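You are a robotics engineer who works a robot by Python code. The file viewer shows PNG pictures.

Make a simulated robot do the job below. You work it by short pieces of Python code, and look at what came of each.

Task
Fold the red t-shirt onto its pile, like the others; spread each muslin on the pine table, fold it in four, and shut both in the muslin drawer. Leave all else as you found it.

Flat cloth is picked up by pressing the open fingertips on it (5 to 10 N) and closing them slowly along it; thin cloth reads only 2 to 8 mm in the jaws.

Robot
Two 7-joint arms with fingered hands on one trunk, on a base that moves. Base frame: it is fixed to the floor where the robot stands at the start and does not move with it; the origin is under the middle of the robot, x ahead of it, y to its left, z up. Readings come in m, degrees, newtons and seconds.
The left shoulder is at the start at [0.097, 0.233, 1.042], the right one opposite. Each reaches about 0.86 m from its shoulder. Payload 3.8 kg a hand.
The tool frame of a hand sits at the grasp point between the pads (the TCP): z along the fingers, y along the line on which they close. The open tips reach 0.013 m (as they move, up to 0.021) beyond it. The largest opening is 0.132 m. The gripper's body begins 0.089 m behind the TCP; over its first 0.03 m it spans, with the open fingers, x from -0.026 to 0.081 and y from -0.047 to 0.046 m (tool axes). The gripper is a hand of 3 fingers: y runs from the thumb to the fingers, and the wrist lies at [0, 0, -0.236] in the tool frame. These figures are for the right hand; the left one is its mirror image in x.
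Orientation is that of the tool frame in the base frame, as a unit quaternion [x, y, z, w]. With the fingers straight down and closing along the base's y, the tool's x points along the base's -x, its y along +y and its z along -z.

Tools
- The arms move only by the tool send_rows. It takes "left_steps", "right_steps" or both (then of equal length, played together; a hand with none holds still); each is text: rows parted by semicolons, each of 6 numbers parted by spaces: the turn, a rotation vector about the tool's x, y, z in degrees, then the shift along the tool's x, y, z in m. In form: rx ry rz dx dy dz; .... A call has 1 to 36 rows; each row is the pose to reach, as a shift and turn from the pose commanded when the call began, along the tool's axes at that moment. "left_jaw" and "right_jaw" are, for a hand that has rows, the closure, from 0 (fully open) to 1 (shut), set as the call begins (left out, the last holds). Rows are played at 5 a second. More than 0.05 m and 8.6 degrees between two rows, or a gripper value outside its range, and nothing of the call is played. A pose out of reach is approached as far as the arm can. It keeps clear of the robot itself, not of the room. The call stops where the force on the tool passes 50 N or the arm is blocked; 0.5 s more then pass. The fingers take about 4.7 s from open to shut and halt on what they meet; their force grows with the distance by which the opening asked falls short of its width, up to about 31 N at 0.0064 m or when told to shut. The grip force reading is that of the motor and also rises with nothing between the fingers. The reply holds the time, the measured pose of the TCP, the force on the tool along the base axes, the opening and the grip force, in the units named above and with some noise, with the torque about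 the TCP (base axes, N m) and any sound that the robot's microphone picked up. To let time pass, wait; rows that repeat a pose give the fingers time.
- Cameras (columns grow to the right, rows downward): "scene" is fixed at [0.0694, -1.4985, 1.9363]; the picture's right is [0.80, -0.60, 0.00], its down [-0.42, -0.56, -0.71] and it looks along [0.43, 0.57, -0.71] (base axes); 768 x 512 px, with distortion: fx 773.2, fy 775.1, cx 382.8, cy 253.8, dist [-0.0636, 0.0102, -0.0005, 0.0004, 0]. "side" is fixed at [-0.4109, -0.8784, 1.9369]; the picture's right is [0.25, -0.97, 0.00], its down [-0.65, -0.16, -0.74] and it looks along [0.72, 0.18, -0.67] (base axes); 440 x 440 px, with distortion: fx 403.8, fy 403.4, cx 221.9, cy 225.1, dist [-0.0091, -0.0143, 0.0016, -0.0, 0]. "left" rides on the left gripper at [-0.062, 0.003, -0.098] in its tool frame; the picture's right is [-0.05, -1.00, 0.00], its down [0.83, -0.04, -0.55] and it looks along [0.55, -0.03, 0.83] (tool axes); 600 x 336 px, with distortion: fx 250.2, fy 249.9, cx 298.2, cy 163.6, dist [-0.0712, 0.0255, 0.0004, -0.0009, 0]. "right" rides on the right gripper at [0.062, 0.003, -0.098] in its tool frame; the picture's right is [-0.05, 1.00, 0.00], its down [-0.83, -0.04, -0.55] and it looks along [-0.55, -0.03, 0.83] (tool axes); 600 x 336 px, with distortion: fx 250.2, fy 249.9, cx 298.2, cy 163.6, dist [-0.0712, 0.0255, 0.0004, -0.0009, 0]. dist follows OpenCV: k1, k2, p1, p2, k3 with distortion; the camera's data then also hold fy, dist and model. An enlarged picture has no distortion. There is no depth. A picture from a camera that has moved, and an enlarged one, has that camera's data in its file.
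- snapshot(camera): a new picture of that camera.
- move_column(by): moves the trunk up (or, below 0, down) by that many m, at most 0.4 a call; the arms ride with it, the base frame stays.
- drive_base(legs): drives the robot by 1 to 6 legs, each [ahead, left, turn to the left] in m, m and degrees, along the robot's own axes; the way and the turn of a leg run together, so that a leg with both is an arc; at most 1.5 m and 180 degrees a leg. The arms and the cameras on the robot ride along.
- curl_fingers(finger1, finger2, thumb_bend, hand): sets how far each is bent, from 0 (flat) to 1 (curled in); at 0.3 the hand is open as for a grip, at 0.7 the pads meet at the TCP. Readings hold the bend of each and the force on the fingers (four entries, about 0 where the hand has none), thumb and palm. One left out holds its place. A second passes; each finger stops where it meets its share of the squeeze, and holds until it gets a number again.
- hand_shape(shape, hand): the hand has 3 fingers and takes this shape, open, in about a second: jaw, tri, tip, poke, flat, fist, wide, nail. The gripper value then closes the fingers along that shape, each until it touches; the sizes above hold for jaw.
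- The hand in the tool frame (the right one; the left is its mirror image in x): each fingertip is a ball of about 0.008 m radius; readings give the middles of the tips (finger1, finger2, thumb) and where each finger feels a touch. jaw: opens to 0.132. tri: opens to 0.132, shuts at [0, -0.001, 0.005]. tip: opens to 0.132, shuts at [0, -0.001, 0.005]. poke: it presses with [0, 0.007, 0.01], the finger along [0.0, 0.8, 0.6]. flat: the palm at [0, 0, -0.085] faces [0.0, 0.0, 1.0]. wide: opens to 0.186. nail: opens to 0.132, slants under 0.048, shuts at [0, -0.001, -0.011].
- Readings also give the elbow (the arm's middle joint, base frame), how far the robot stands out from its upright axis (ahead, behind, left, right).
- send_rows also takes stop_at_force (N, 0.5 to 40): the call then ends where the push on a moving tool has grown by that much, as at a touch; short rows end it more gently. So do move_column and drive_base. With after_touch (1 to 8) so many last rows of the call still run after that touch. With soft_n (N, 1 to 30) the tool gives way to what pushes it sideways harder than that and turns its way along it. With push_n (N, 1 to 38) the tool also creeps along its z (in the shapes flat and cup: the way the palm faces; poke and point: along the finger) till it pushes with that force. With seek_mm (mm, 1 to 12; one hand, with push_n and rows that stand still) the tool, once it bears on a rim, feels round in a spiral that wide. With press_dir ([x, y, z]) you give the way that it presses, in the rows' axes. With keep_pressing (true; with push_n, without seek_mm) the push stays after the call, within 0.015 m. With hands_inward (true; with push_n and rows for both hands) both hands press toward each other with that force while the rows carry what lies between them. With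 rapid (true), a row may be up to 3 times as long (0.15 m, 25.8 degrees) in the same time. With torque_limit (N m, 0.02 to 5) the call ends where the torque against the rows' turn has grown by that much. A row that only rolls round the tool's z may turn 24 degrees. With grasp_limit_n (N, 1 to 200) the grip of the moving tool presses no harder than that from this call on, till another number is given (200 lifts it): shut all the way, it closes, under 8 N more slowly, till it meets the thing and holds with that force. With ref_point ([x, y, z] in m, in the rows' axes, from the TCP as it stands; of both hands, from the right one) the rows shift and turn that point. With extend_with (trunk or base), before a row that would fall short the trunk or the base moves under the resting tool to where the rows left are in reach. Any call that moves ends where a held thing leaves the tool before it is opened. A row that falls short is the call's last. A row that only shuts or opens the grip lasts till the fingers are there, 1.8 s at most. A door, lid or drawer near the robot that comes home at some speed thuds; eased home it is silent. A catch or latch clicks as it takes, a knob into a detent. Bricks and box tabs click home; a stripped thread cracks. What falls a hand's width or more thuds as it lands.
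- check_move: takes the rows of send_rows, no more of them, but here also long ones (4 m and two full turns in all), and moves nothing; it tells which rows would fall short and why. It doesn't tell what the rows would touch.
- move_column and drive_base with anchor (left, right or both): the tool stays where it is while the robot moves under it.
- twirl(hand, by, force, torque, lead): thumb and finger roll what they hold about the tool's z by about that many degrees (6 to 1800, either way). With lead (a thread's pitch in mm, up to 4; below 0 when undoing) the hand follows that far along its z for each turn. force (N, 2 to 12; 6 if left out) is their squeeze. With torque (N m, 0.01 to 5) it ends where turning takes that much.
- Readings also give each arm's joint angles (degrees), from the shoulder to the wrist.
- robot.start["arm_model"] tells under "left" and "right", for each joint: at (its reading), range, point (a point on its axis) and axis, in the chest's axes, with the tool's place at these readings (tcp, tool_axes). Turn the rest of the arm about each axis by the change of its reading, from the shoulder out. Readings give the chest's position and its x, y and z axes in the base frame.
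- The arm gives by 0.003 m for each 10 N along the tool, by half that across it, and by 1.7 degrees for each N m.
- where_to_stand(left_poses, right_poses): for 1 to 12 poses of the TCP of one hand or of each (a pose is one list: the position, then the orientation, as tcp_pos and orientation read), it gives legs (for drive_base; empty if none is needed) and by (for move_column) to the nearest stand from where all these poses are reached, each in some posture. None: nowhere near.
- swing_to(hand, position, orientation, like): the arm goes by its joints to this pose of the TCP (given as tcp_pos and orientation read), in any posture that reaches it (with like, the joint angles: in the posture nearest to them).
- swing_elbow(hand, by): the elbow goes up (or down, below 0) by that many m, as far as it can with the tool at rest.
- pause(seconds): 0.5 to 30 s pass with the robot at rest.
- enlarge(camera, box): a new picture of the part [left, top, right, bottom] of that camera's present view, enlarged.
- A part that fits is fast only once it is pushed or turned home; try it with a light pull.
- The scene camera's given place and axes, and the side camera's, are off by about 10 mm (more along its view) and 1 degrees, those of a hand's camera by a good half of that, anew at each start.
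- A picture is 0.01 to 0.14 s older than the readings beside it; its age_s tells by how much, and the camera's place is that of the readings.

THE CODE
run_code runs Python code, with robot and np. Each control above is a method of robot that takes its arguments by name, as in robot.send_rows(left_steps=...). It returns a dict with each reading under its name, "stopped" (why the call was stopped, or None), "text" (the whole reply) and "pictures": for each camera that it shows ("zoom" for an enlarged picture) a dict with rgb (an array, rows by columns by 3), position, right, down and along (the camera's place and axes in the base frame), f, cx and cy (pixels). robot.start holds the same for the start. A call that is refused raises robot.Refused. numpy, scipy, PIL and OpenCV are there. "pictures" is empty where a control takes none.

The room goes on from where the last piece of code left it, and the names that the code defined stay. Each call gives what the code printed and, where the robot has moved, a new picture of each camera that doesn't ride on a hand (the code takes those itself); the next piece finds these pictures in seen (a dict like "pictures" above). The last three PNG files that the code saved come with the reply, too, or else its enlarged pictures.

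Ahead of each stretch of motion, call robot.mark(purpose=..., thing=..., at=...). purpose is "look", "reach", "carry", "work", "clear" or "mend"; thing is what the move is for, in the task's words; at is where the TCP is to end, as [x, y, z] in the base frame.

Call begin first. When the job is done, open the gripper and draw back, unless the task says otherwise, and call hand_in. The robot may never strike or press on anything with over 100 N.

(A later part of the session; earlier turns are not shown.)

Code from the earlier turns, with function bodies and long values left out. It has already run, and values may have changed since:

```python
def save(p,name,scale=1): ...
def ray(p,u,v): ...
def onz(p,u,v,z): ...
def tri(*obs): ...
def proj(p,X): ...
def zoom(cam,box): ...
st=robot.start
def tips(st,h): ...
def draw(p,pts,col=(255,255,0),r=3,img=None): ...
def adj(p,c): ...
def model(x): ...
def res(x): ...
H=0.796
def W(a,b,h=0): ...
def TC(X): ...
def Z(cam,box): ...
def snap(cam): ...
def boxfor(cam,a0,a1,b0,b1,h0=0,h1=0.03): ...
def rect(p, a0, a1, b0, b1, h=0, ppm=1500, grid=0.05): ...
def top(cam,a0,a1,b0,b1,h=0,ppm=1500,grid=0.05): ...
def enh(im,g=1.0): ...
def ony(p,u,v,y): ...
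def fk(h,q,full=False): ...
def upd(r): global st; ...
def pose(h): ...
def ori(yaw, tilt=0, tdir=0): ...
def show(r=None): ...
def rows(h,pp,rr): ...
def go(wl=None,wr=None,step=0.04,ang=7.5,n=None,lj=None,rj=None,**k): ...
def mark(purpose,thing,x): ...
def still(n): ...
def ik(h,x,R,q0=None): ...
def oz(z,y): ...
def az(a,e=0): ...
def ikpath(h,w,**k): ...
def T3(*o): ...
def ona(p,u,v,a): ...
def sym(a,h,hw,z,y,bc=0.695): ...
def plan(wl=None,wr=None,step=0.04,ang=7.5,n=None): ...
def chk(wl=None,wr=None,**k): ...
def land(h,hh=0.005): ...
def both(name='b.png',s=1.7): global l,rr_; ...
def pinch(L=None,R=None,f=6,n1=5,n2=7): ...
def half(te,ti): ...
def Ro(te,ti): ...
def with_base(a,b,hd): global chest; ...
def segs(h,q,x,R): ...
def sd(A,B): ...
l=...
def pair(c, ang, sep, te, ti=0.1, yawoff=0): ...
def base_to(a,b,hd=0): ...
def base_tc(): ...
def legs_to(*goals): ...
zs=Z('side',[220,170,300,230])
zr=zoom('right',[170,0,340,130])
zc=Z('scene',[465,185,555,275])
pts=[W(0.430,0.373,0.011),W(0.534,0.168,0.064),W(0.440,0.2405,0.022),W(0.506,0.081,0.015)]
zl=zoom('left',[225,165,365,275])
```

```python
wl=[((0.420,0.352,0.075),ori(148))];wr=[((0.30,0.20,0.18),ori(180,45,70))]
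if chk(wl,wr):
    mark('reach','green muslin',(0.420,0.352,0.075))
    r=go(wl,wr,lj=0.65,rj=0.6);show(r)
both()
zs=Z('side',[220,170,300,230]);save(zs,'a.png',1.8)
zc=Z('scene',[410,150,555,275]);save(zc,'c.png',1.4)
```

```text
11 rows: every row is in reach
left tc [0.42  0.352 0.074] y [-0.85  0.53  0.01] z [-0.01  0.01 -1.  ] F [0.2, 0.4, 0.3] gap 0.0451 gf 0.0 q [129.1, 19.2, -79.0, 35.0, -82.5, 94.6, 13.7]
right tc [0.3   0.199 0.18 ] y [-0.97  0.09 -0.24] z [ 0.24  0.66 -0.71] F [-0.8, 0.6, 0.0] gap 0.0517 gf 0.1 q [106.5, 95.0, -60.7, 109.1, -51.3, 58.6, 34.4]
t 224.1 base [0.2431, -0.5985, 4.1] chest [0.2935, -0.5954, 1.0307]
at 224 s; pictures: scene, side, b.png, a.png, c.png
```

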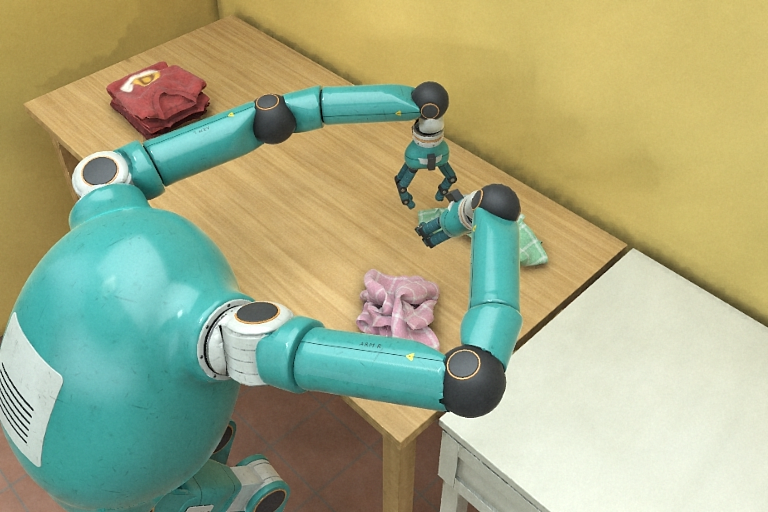

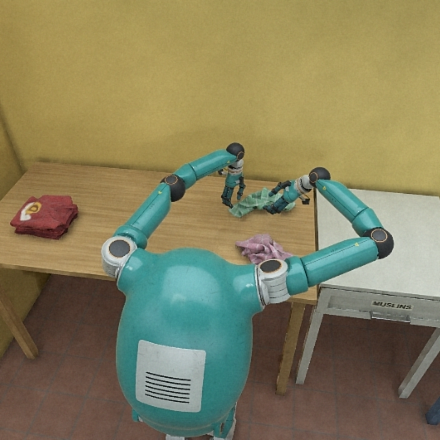

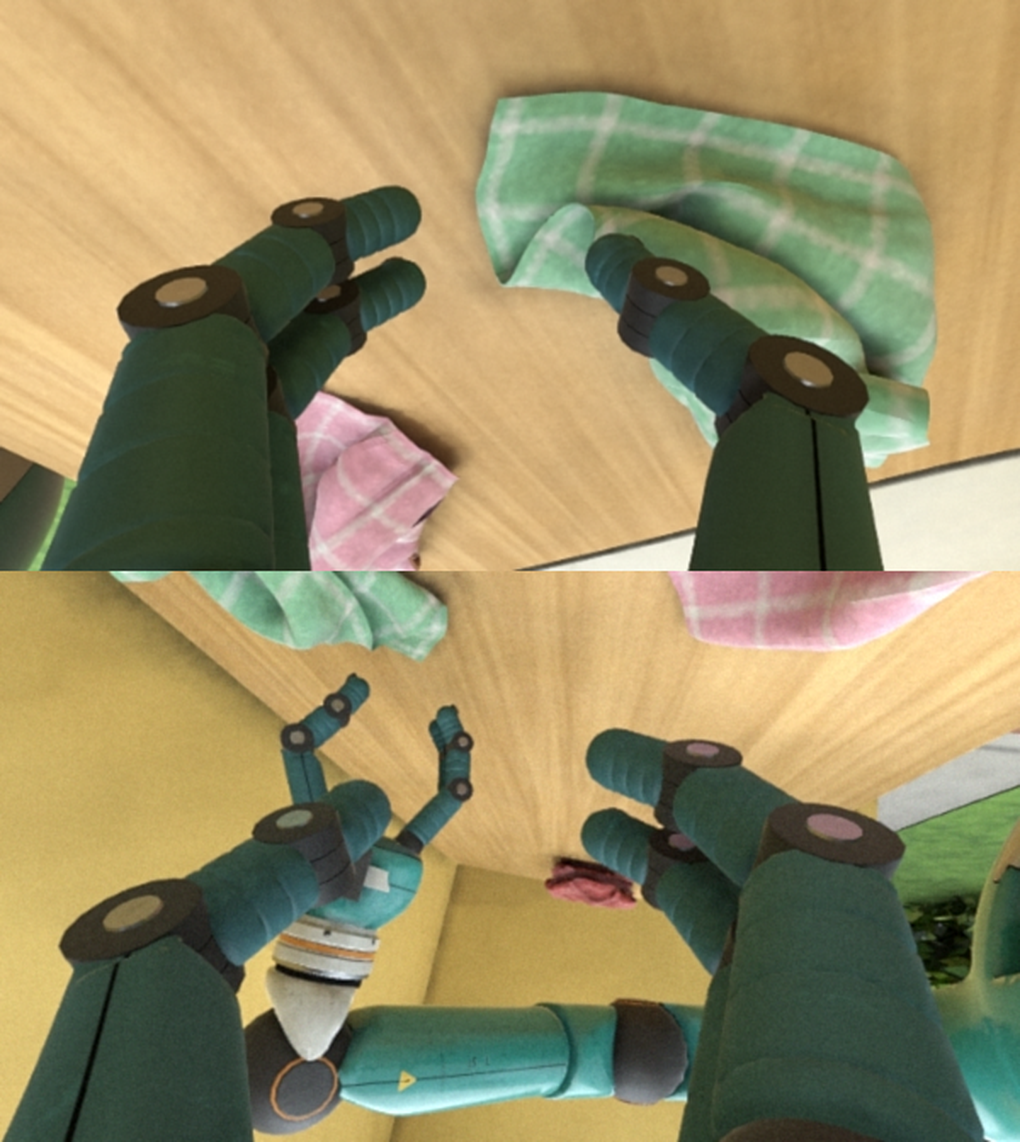

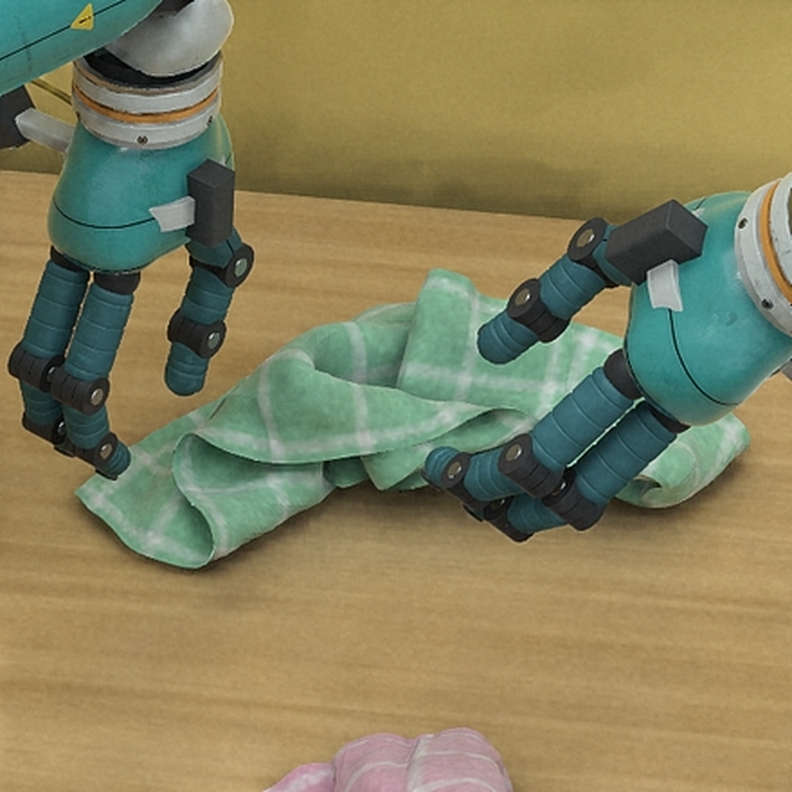

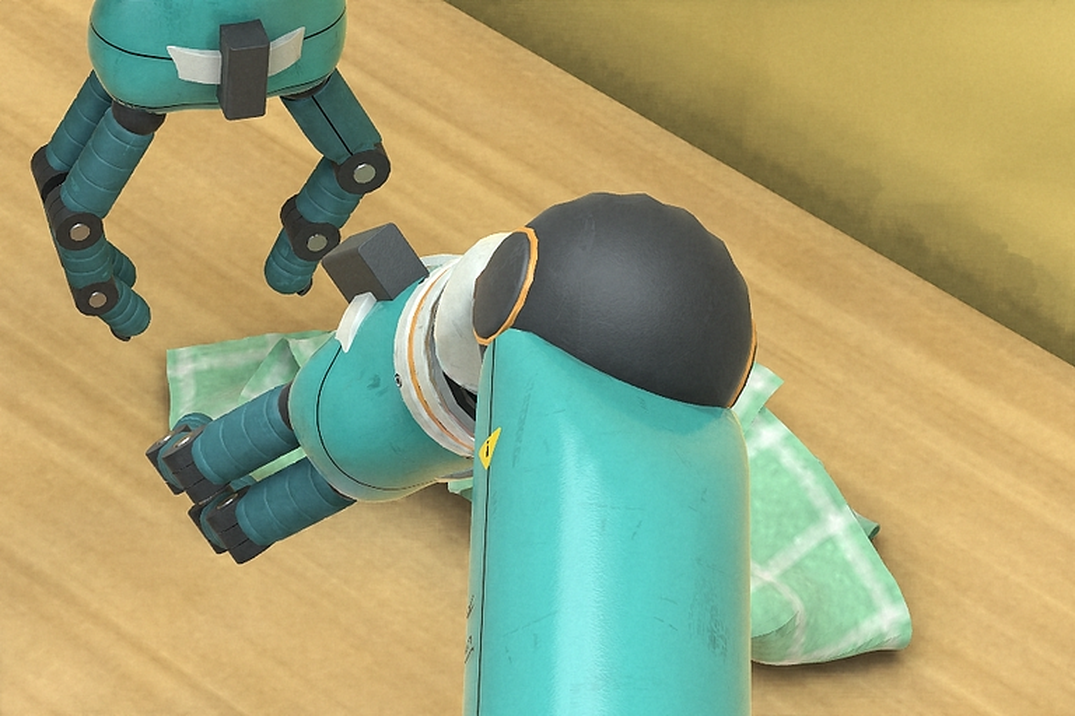

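```python
print('gL',T3((l,497,98,1.7),(zs,78,494,1.8)),T3((l,497,98,1.7),(zc,166,350,1.4)),T3((zs,78,494,1.8),(zc,166,350,1.4)))
print('cone',T3((l,585,206,1.7),(zs,188,434,1.8)))
print('fold',T3((l,502,284,1.7),(zs,210,560,1.8)))
print('x1',T3((l,505,122,1.7),(zs,95,490,1.8)))
for u,v in [(497,98),(477,195),(505,122),(607,125),(700,142),(792,155),(885,180),(610,93)]:print(u,v,TC(onz(l,u/1.7,v/1.7,H+0.008)).round(3))
print(land('left',0.01))
im=rect(l,0.37,0.53,0.26,0.42,0.008,4000,0.02);save(im,'a.png')
```

```text
gL (array([0.4323, 0.3776, 0.0072]), [0.0042, 0.0042]) (array([0.433 , 0.3799, 0.0066]), [0.0023, 0.0023]) (array([0.4289, 0.3731, 0.0124]), [0.0008, 0.0008])
cone (array([0.446 , 0.3324, 0.0326]), [0.0062, 0.0062])
fold (array([0.3936, 0.3106, 0.011 ]), [0.0001, 0.0001])
x1 (array([0.4312, 0.3696, 0.0111]), [0.0039, 0.0039])
497 98 [0.432 0.382 0.008]
477 195 [0.405 0.353 0.008]
505 122 [0.43  0.373 0.008]
607 125 [0.463 0.353 0.008]
700 142 [0.493 0.33  0.008]
792 155 [0.524 0.308 0.008]
885 180 [0.558 0.278 0.008]
610 93 [0.468 0.364 0.008]
[[np.float64(0.86181869380322), np.float64(-0.5551049978486877), 0.806], [np.float64(0.8520870314892084), np.float64(-0.5775026284033261), 0.806], [np.float64(0.913728213009936), np.float64(-0.5947897913727375), 0.806]]
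at 224 s; pictures: a.png
```

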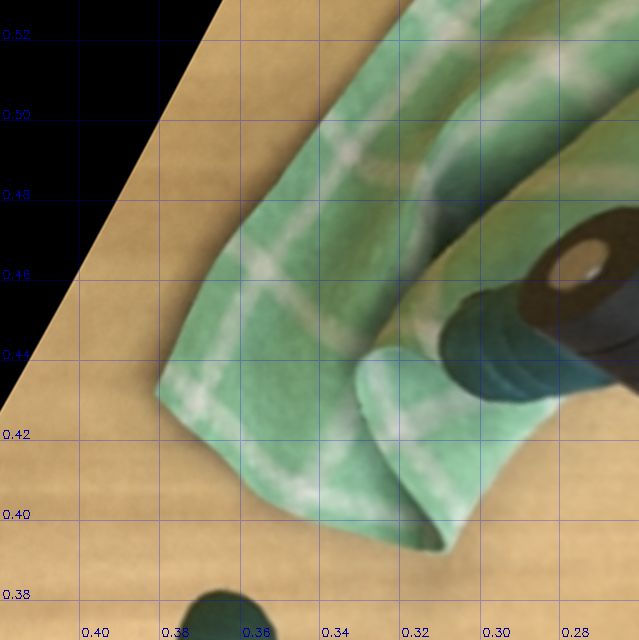

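```python
def pinch2(L=None,R=None,j=0.75,f=5,n1=4,n2=8,via=None,lim=16):
    hs=[h for h,x in(('left',L),('right',R)) if x]
    r=go(L if L else None,R if R else None,step=0.015,lj=j if L else None,rj=j if R else None)
    r=upd(robot.send_rows(**{h+'_steps':still(n1) for h in hs},push_n=f))
    print('pressed',[(TC(pose(h)[0]).round(3),st[h+'_wrist_force']) for h in hs])
    r=upd(robot.send_rows(**{h+'_steps':still(n2) for h in hs},**{h+'_jaw':1 for h in hs},grasp_limit_n=lim));show(r)
    for h in hs:print(st[h+'_fingertips'],st[h+'_finger forces'])
mark('reach','green muslin',(0.424,0.368,0.016))
pinch2(L=[((0.423,0.369,0.05),ori(142)),((0.424,0.368,0.020),ori(140))])
both()
zs=Z('side',[220,170,300,230]);save(zs,'a.png',1.8)
```

```text
pressed [(array([0.425, 0.368, 0.016]), [-0.4, 0.5, 5.3])]
left tc [0.425 0.367 0.016] y [-0.77  0.64 -0.01] z [ 0.01 -0.01 -1.  ] F [1.2, -0.7, 5.4] gap 0.0 gf 15.8 q [123.0, 23.2, -80.1, 43.4, -84.7, 88.2, 8.9]
right tc [0.3  0.2  0.18] y [-0.97  0.09 -0.24] z [ 0.24  0.66 -0.71] F [-0.6, 0.6, 0.1] gap 0.0517 gf 0.0 q [106.5, 94.9, -60.7, 108.9, -51.3, 58.7, 34.3]
t 230.4 base [0.2431, -0.5985, 4.1] chest [0.2934, -0.5954, 1.0307]
[[-0.0121, 0.0059, 0.0064], [0.0123, 0.0053, 0.0044], [0.0003, -0.0079, 0.0054]] [1.2, 0.0, 0.1, 0.0, 0.0, 0.0]
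at 230 s; pictures: scene, side, b.png, a.png
```

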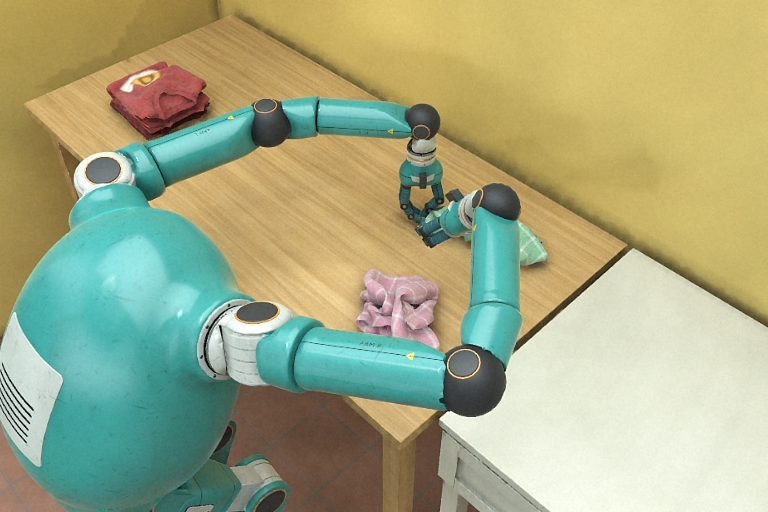

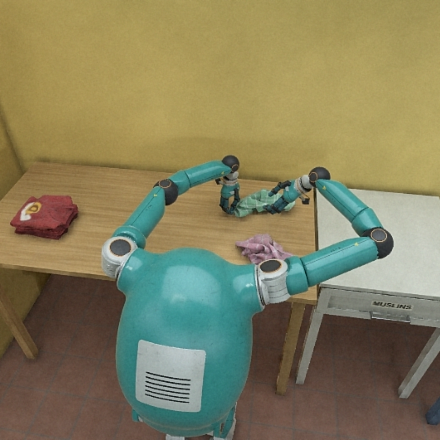

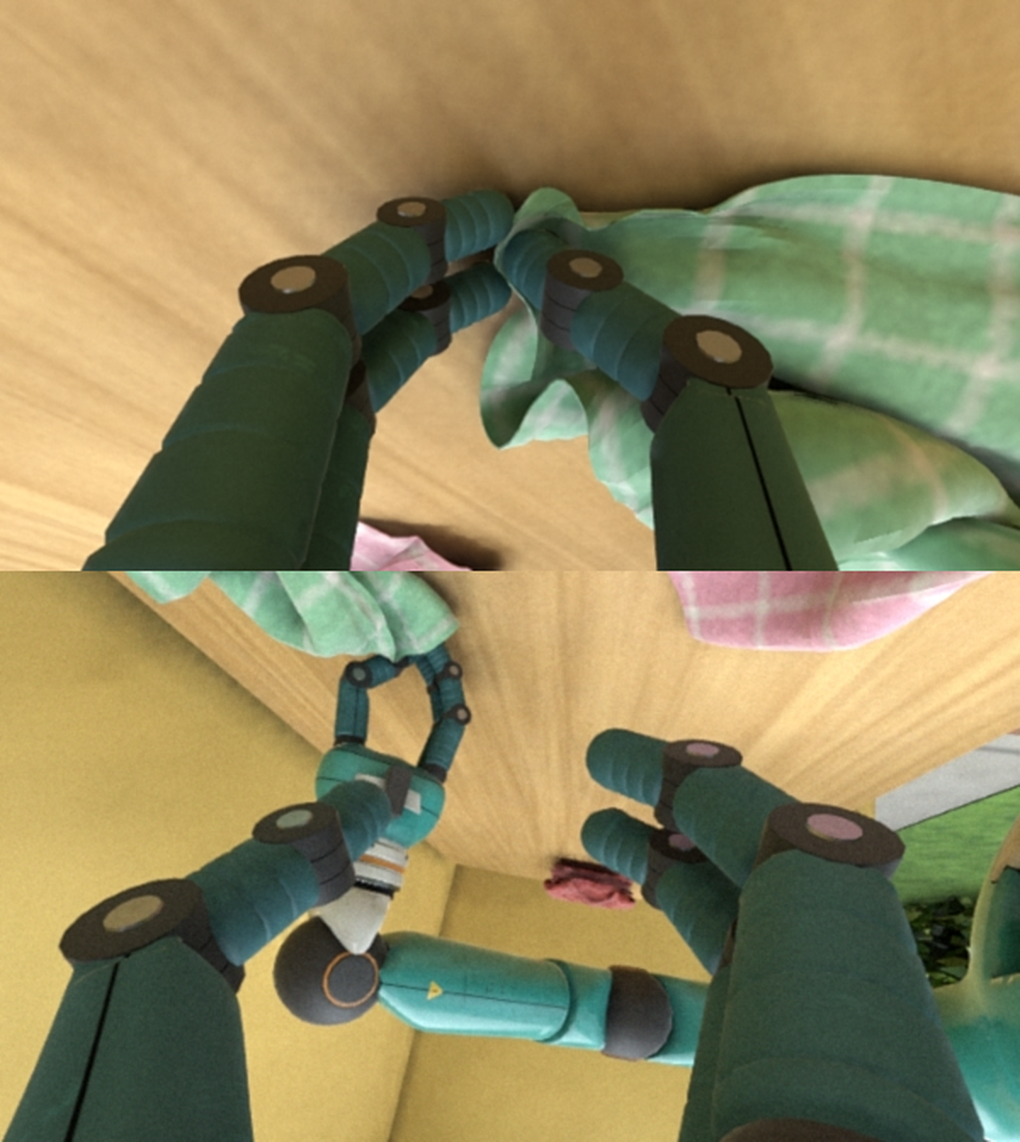

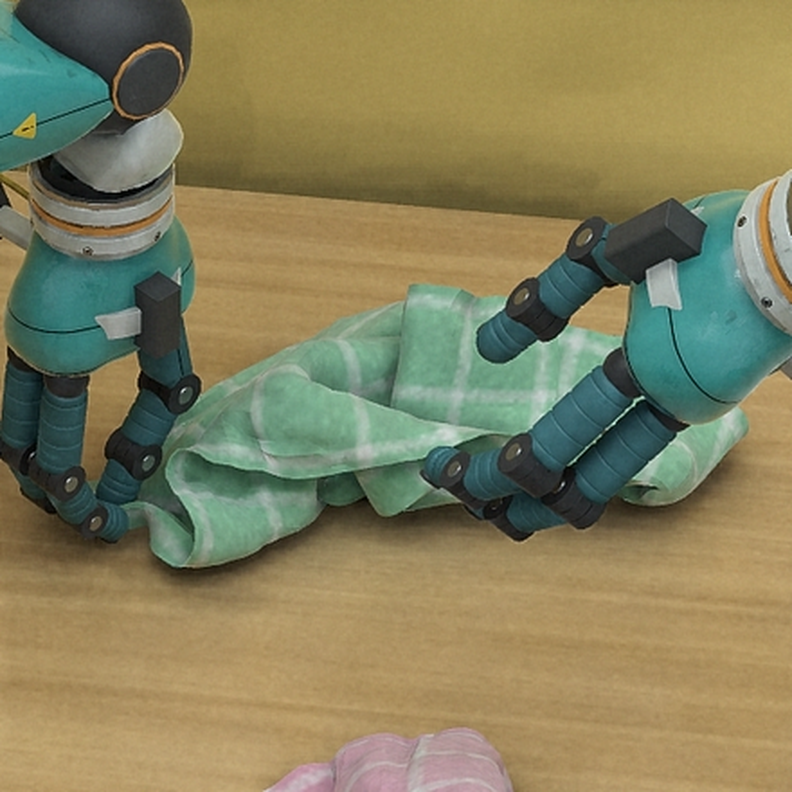

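```python
w1=[((0.424,0.370,0.05),ori(140)),((0.42,0.40,0.14),ori(145,10,0))]
w2=[((0.41,0.50,0.33),ori(160,35,-15)),((0.40,0.55,0.46),ori(170,50,-20))]
print(chk(w1+w2,None),ikpath('left',w1+w2))
mark('work','green muslin',(0.40,0.55,0.46))
r=go(w1,None,step=0.025);show(r)
both()
```

```text
13 rows: every row is in reach
True (array([149.,  71., -63.,  84., -91.,  87.,  42.]), 0, 13)
left tc [0.42  0.4   0.137] y [-0.81  0.58 -0.14] z [ 0.17  0.   -0.99] F [-0.1, 0.2, -0.2] gap 0.0 gf 15.8 q [132.0, 36.6, -78.1, 62.9, -86.0, 92.1, 22.3]
right tc [0.301 0.2   0.18 ] y [-0.97  0.09 -0.24] z [ 0.24  0.66 -0.71] F [-0.6, 0.4, 0.1] gap 0.0517 gf 0.0 q [106.5, 94.9, -60.7, 108.9, -51.3, 58.7, 34.3]
t 232.1 base [0.2431, -0.5985, 4.1] chest [0.2936, -0.5953, 1.0307]
at 232 s; pictures: scene, side, b.png
```

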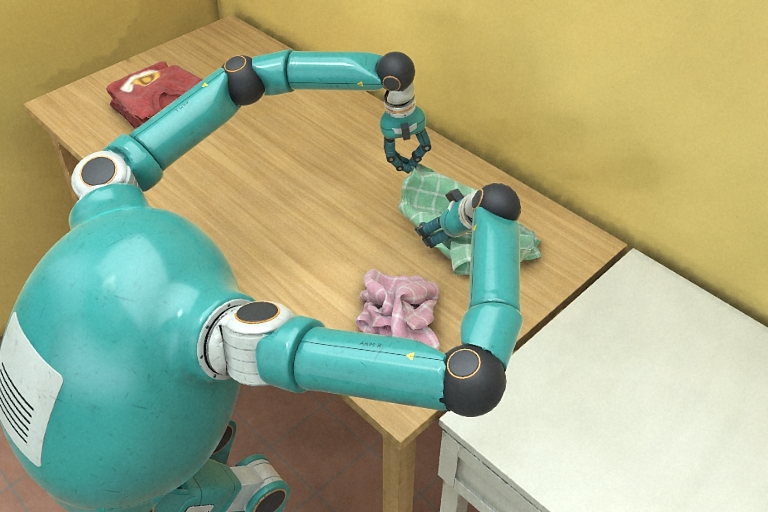

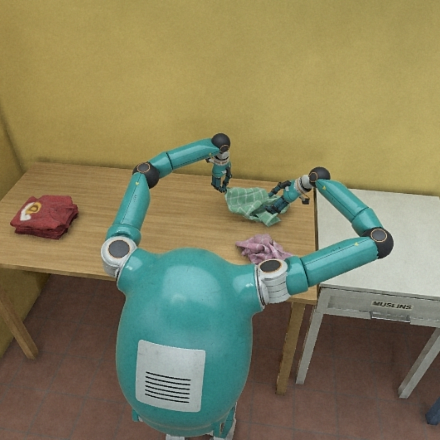

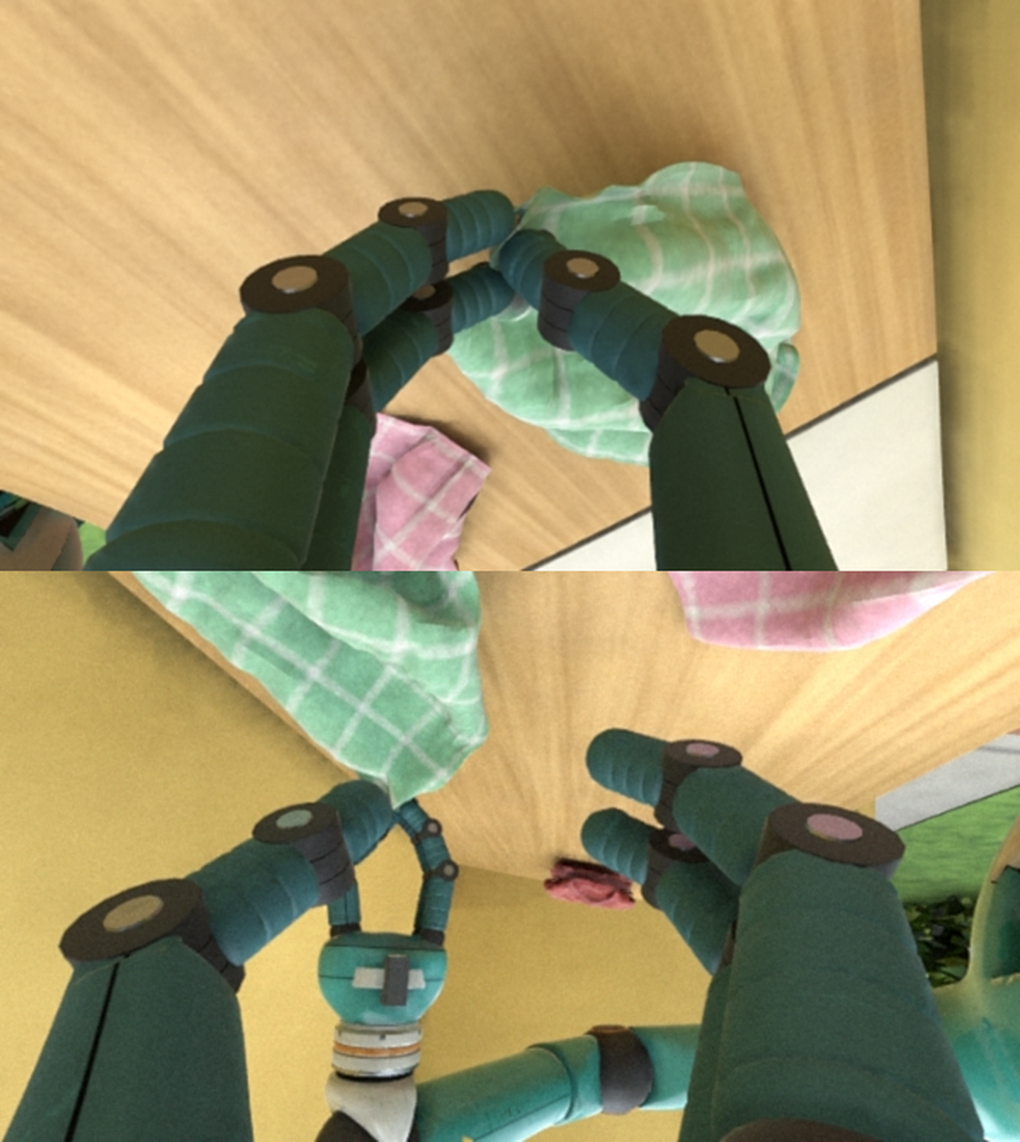

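```python
r=go([((0.41,0.50,0.30),ori(158,32,-15)),((0.40,0.55,0.40),ori(168,45,-20))],None,step=0.025);show(r)
both()
zs=Z('side',[150,110,290,250]);save(zs,'a.png',1.8)
zc=Z('scene',[290,40,520,270]);save(zc,'c.png',1.6)
```

```text
left tc [0.399 0.549 0.4  ] y [-0.71  0.11 -0.7 ] z [ 0.66 -0.24 -0.71] F [-0.7, 0.1, -0.2] gap 0.0 gf 16.3 q [143.7, 72.6, -64.2, 90.0, -89.6, 86.6, 43.5]
right tc [0.301 0.2   0.18 ] y [-0.97  0.09 -0.24] z [ 0.24  0.66 -0.71] F [-0.7, 0.4, 0.3] gap 0.0517 gf 0.0 q [106.5, 94.9, -60.7, 108.9, -51.3, 58.7, 34.3]
t 236.0 base [0.2431, -0.5985, 4.1] chest [0.2937, -0.5954, 1.0308]
at 237 s; pictures: scene, side, b.png, a.png, c.png
```

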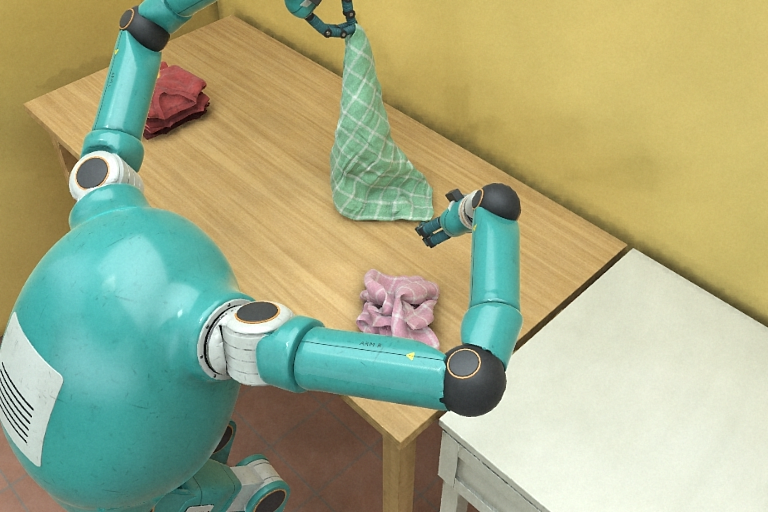

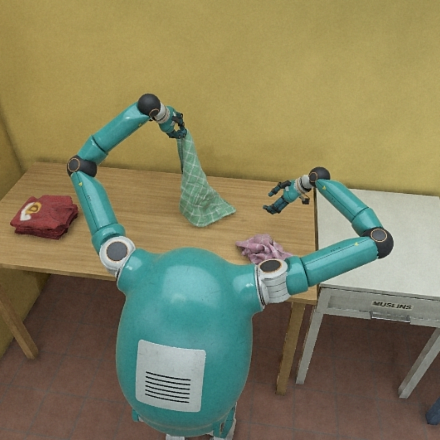

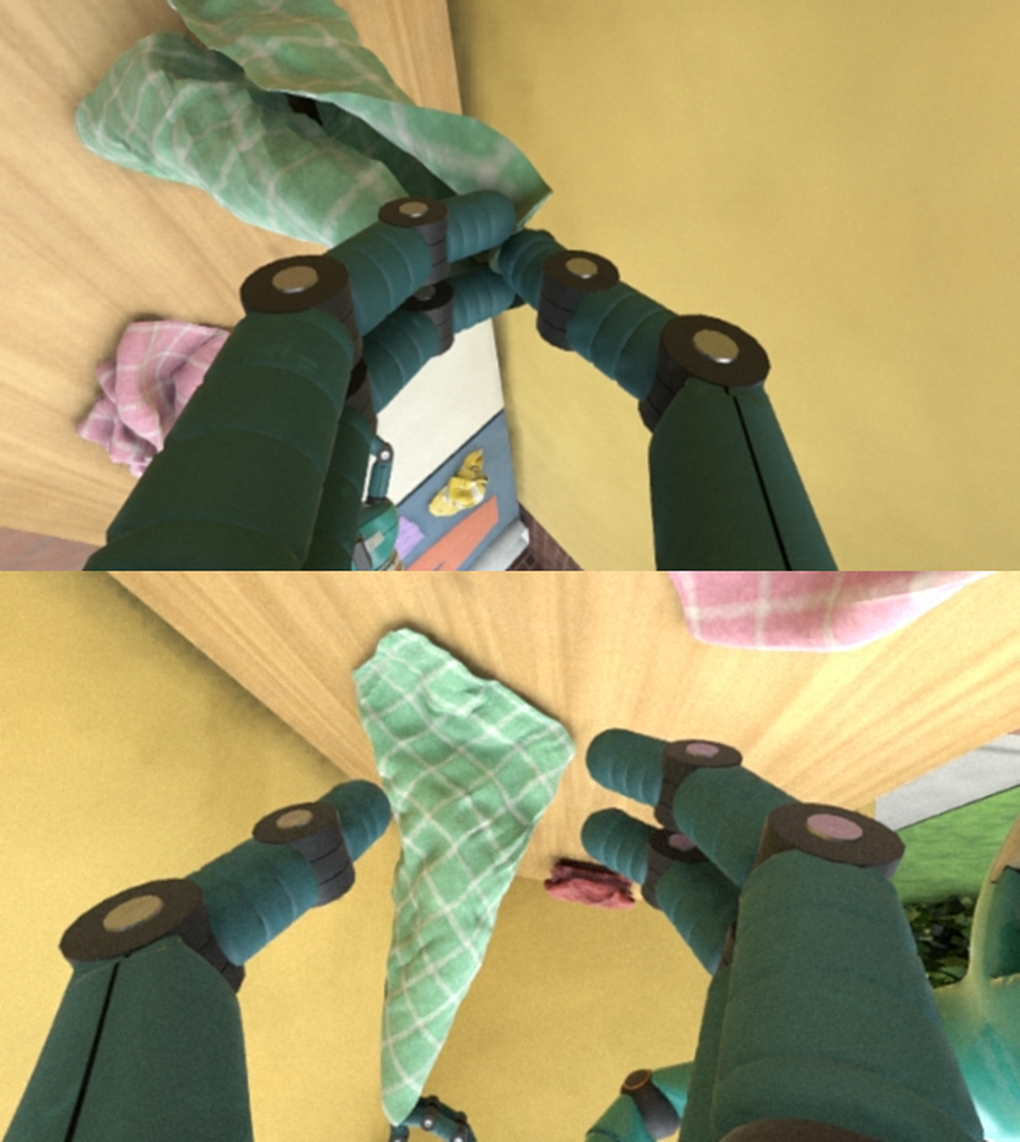

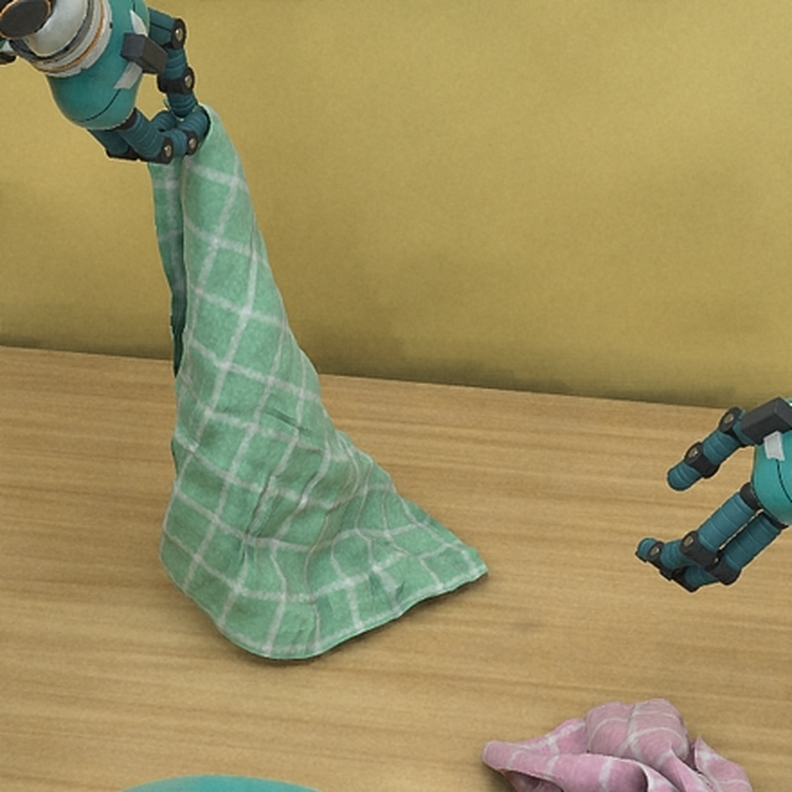

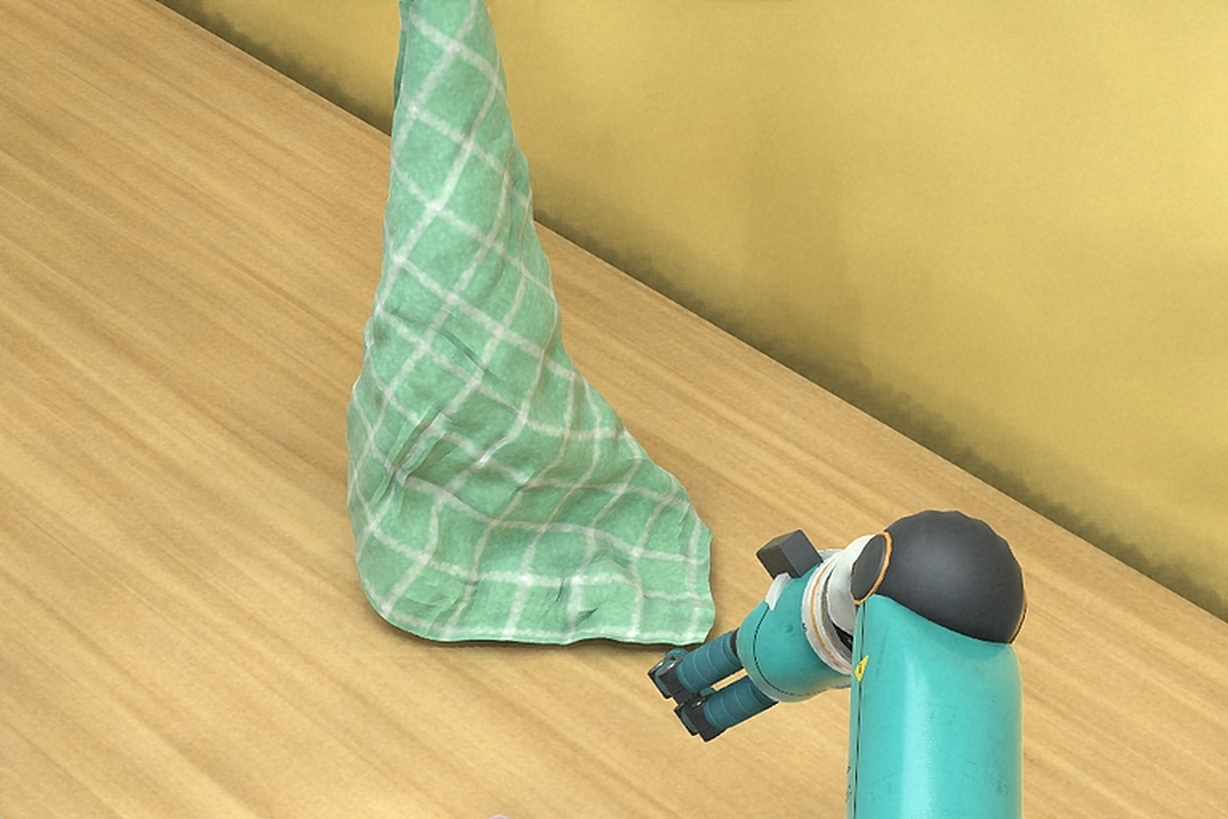

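```python
for p,y,t,td in [((0.44,0.56,0.54),218,58,30),((0.44,0.60,0.54),228,62,40),((0.42,0.62,0.54),238,62,50),((0.42,0.56,0.54),215,55,20),((0.42,0.56,0.54),235,55,20)]:
    print(p,y,t,td,ikpath('left',[(p,ori(y,t,td))]))
zl=zoom('left',[30,0,340,170]);save(zl,'a.png',1.8)
print(T3((zs,488,572,1.8),(zc,706,642,1.6)))
```

```text
(0.44, 0.56, 0.54) 218 58 30 (array([ 164.,   42.,  -81.,   49., -119.,  104.,   65.]), 0, 7)
(0.44, 0.6, 0.54) 228 62 40 (array([ 163.,   43.,  -84.,   50., -125.,  107.,   70.]), 0, 9)
(0.42, 0.62, 0.54) 238 62 50 (array([ 165.,   41.,  -89.,   47., -125.,  112.,   74.]), 0, 10)
(0.42, 0.56, 0.54) 215 55 20 (array([ 164.,   49.,  -76.,   59., -113.,  104.,   69.]), 0, 7)
(0.42, 0.56, 0.54) 235 55 20 (array([ 163.,   49.,  -75.,   59., -115.,  104.,   89.]), 0, 9)
(array([0.4313, 0.3361, 0.0082]), [0.0008, 0.0008])
at 238 s; pictures: a.png
```

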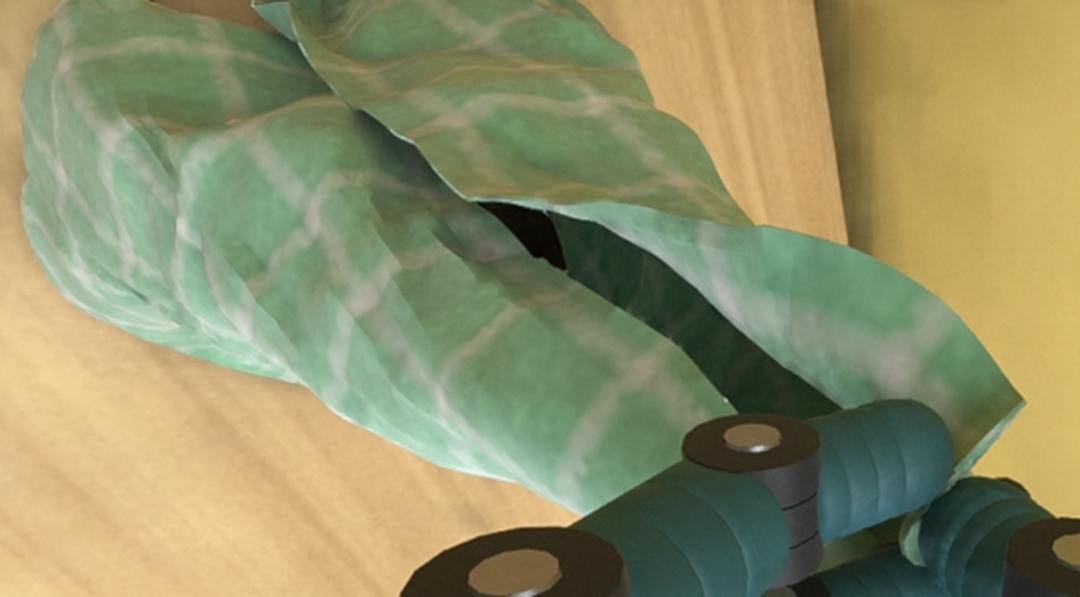

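```python
wl=[((0.42,0.55,0.52),ori(180,55,-8)),((0.43,0.57,0.555),ori(235,60,32))]
if chk(wl,None):
    mark('work','green muslin',(0.43,0.57,0.555))
    r=go(wl,None,step=0.025,ang=5);show(r)
    upd(robot.pause(seconds=1.0))
both()
zs=Z('side',[140,80,290,240]);save(zs,'a.png',1.8)
zc=Z('scene',[270,0,480,230]);save(zc,'c.png',1.6)
```

```text
11 rows: every row is in reach
left tc [0.43  0.571 0.555] y [-0.18 -0.58 -0.8 ] z [ 0.74  0.46 -0.5 ] F [-0.4, 0.3, -0.7] gap 0.0 gf 16.0 q [164.6, 42.6, -80.1, 50.5, -122.0, 105.5, 80.9]
right tc [0.301 0.2   0.18 ] y [-0.97  0.09 -0.24] z [ 0.24  0.66 -0.71] F [-0.6, 0.2, 0.1] gap 0.0517 gf 0.2 q [106.6, 94.9, -60.6, 109.0, -51.3, 58.8, 34.4]
t 241.2 base [0.2431, -0.5985, 4.1] chest [0.2936, -0.5954, 1.0301]
at 243 s; pictures: scene, side, b.png, a.png, c.png
```

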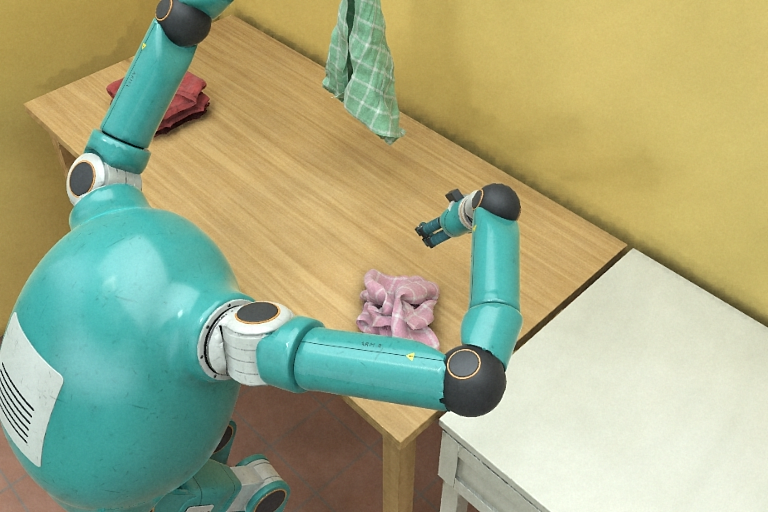

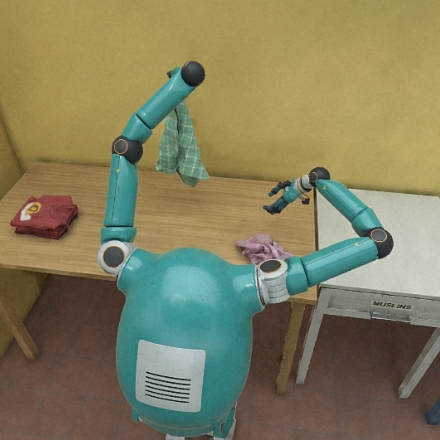

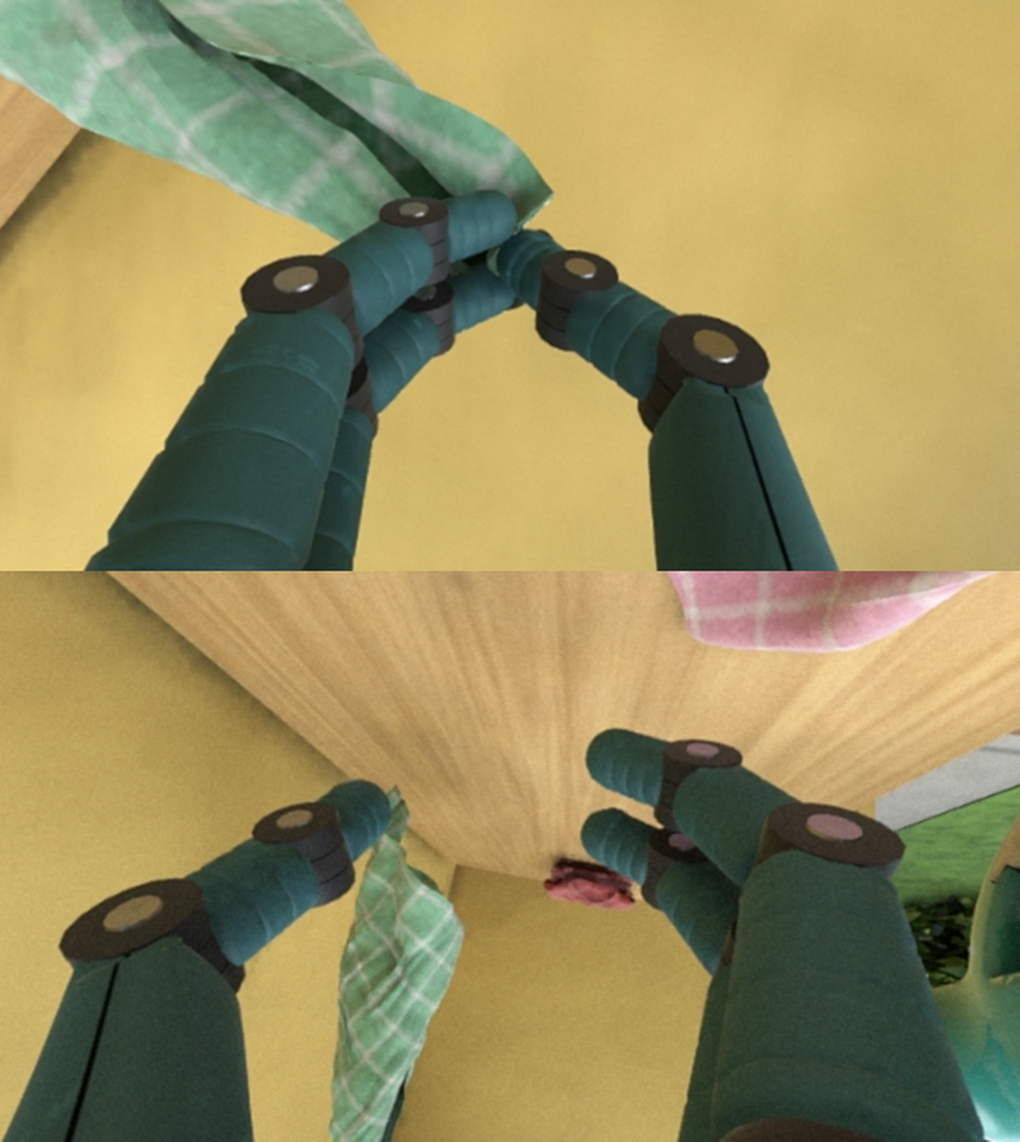

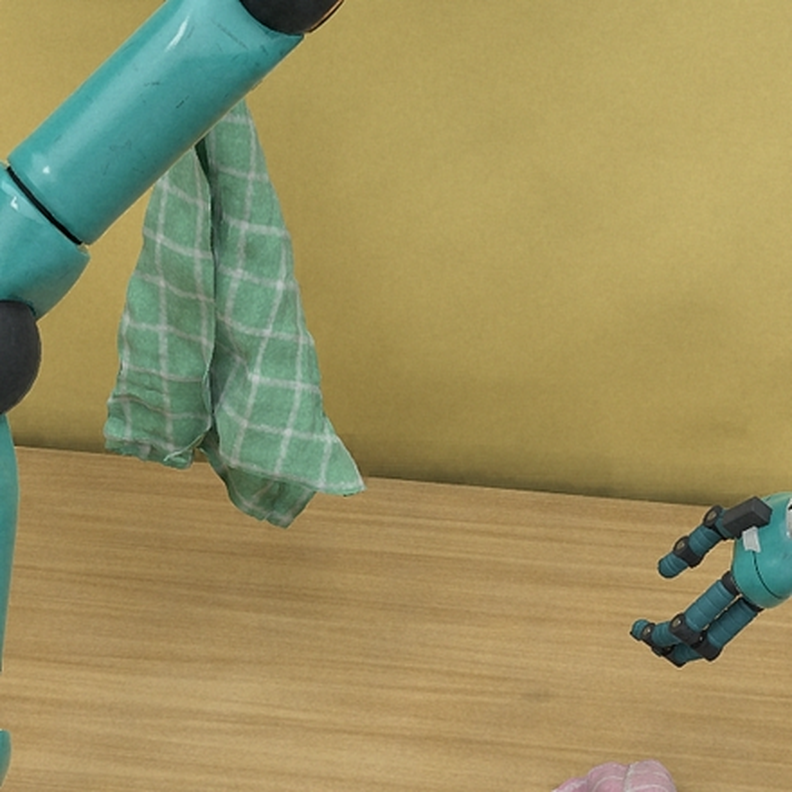

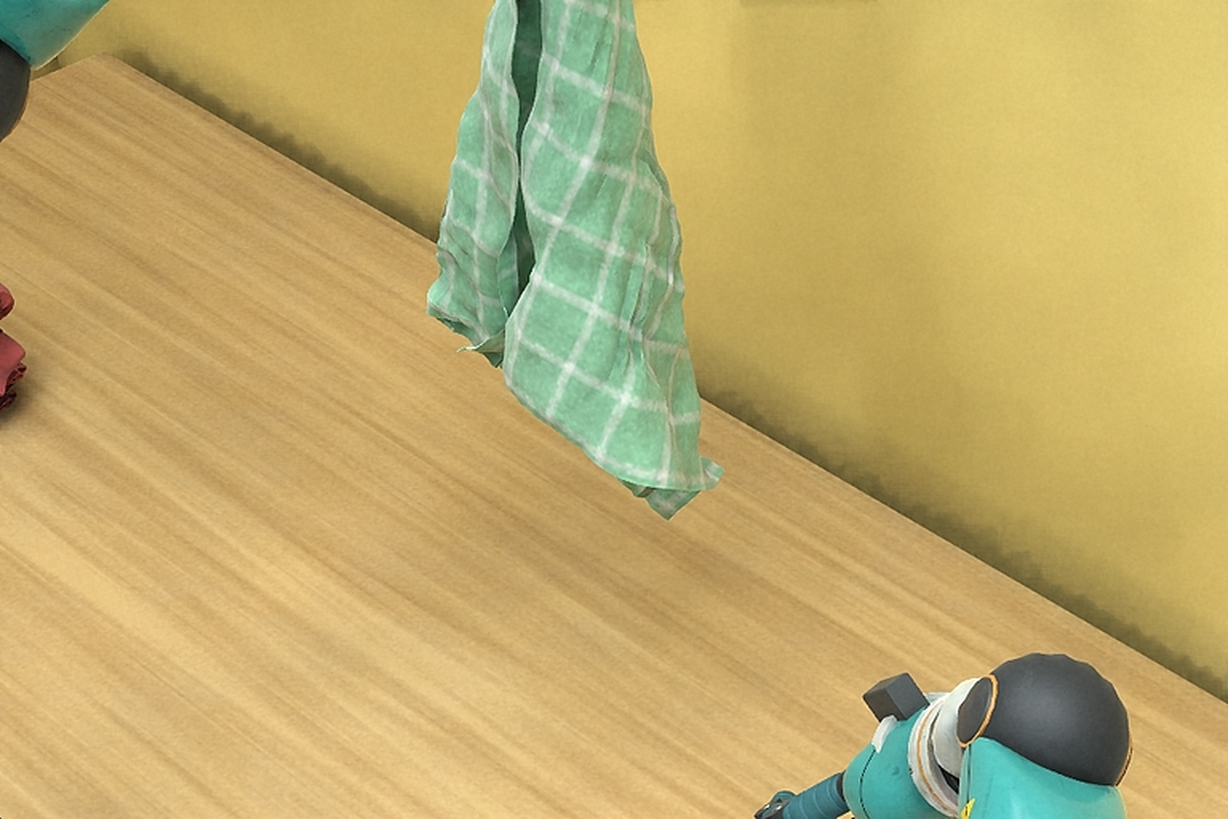

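```python
zs=Z('side',[148,130,218,195]);save(zs,'a.png',2.2)
zc=Z('scene',[310,50,410,150]);save(zc,'c.png',1.8)
zr=zoom('right',[170,115,310,270]);save(zr,'b.png',1.8)
```

```text
at 244 s; pictures: a.png, c.png, b.png
```

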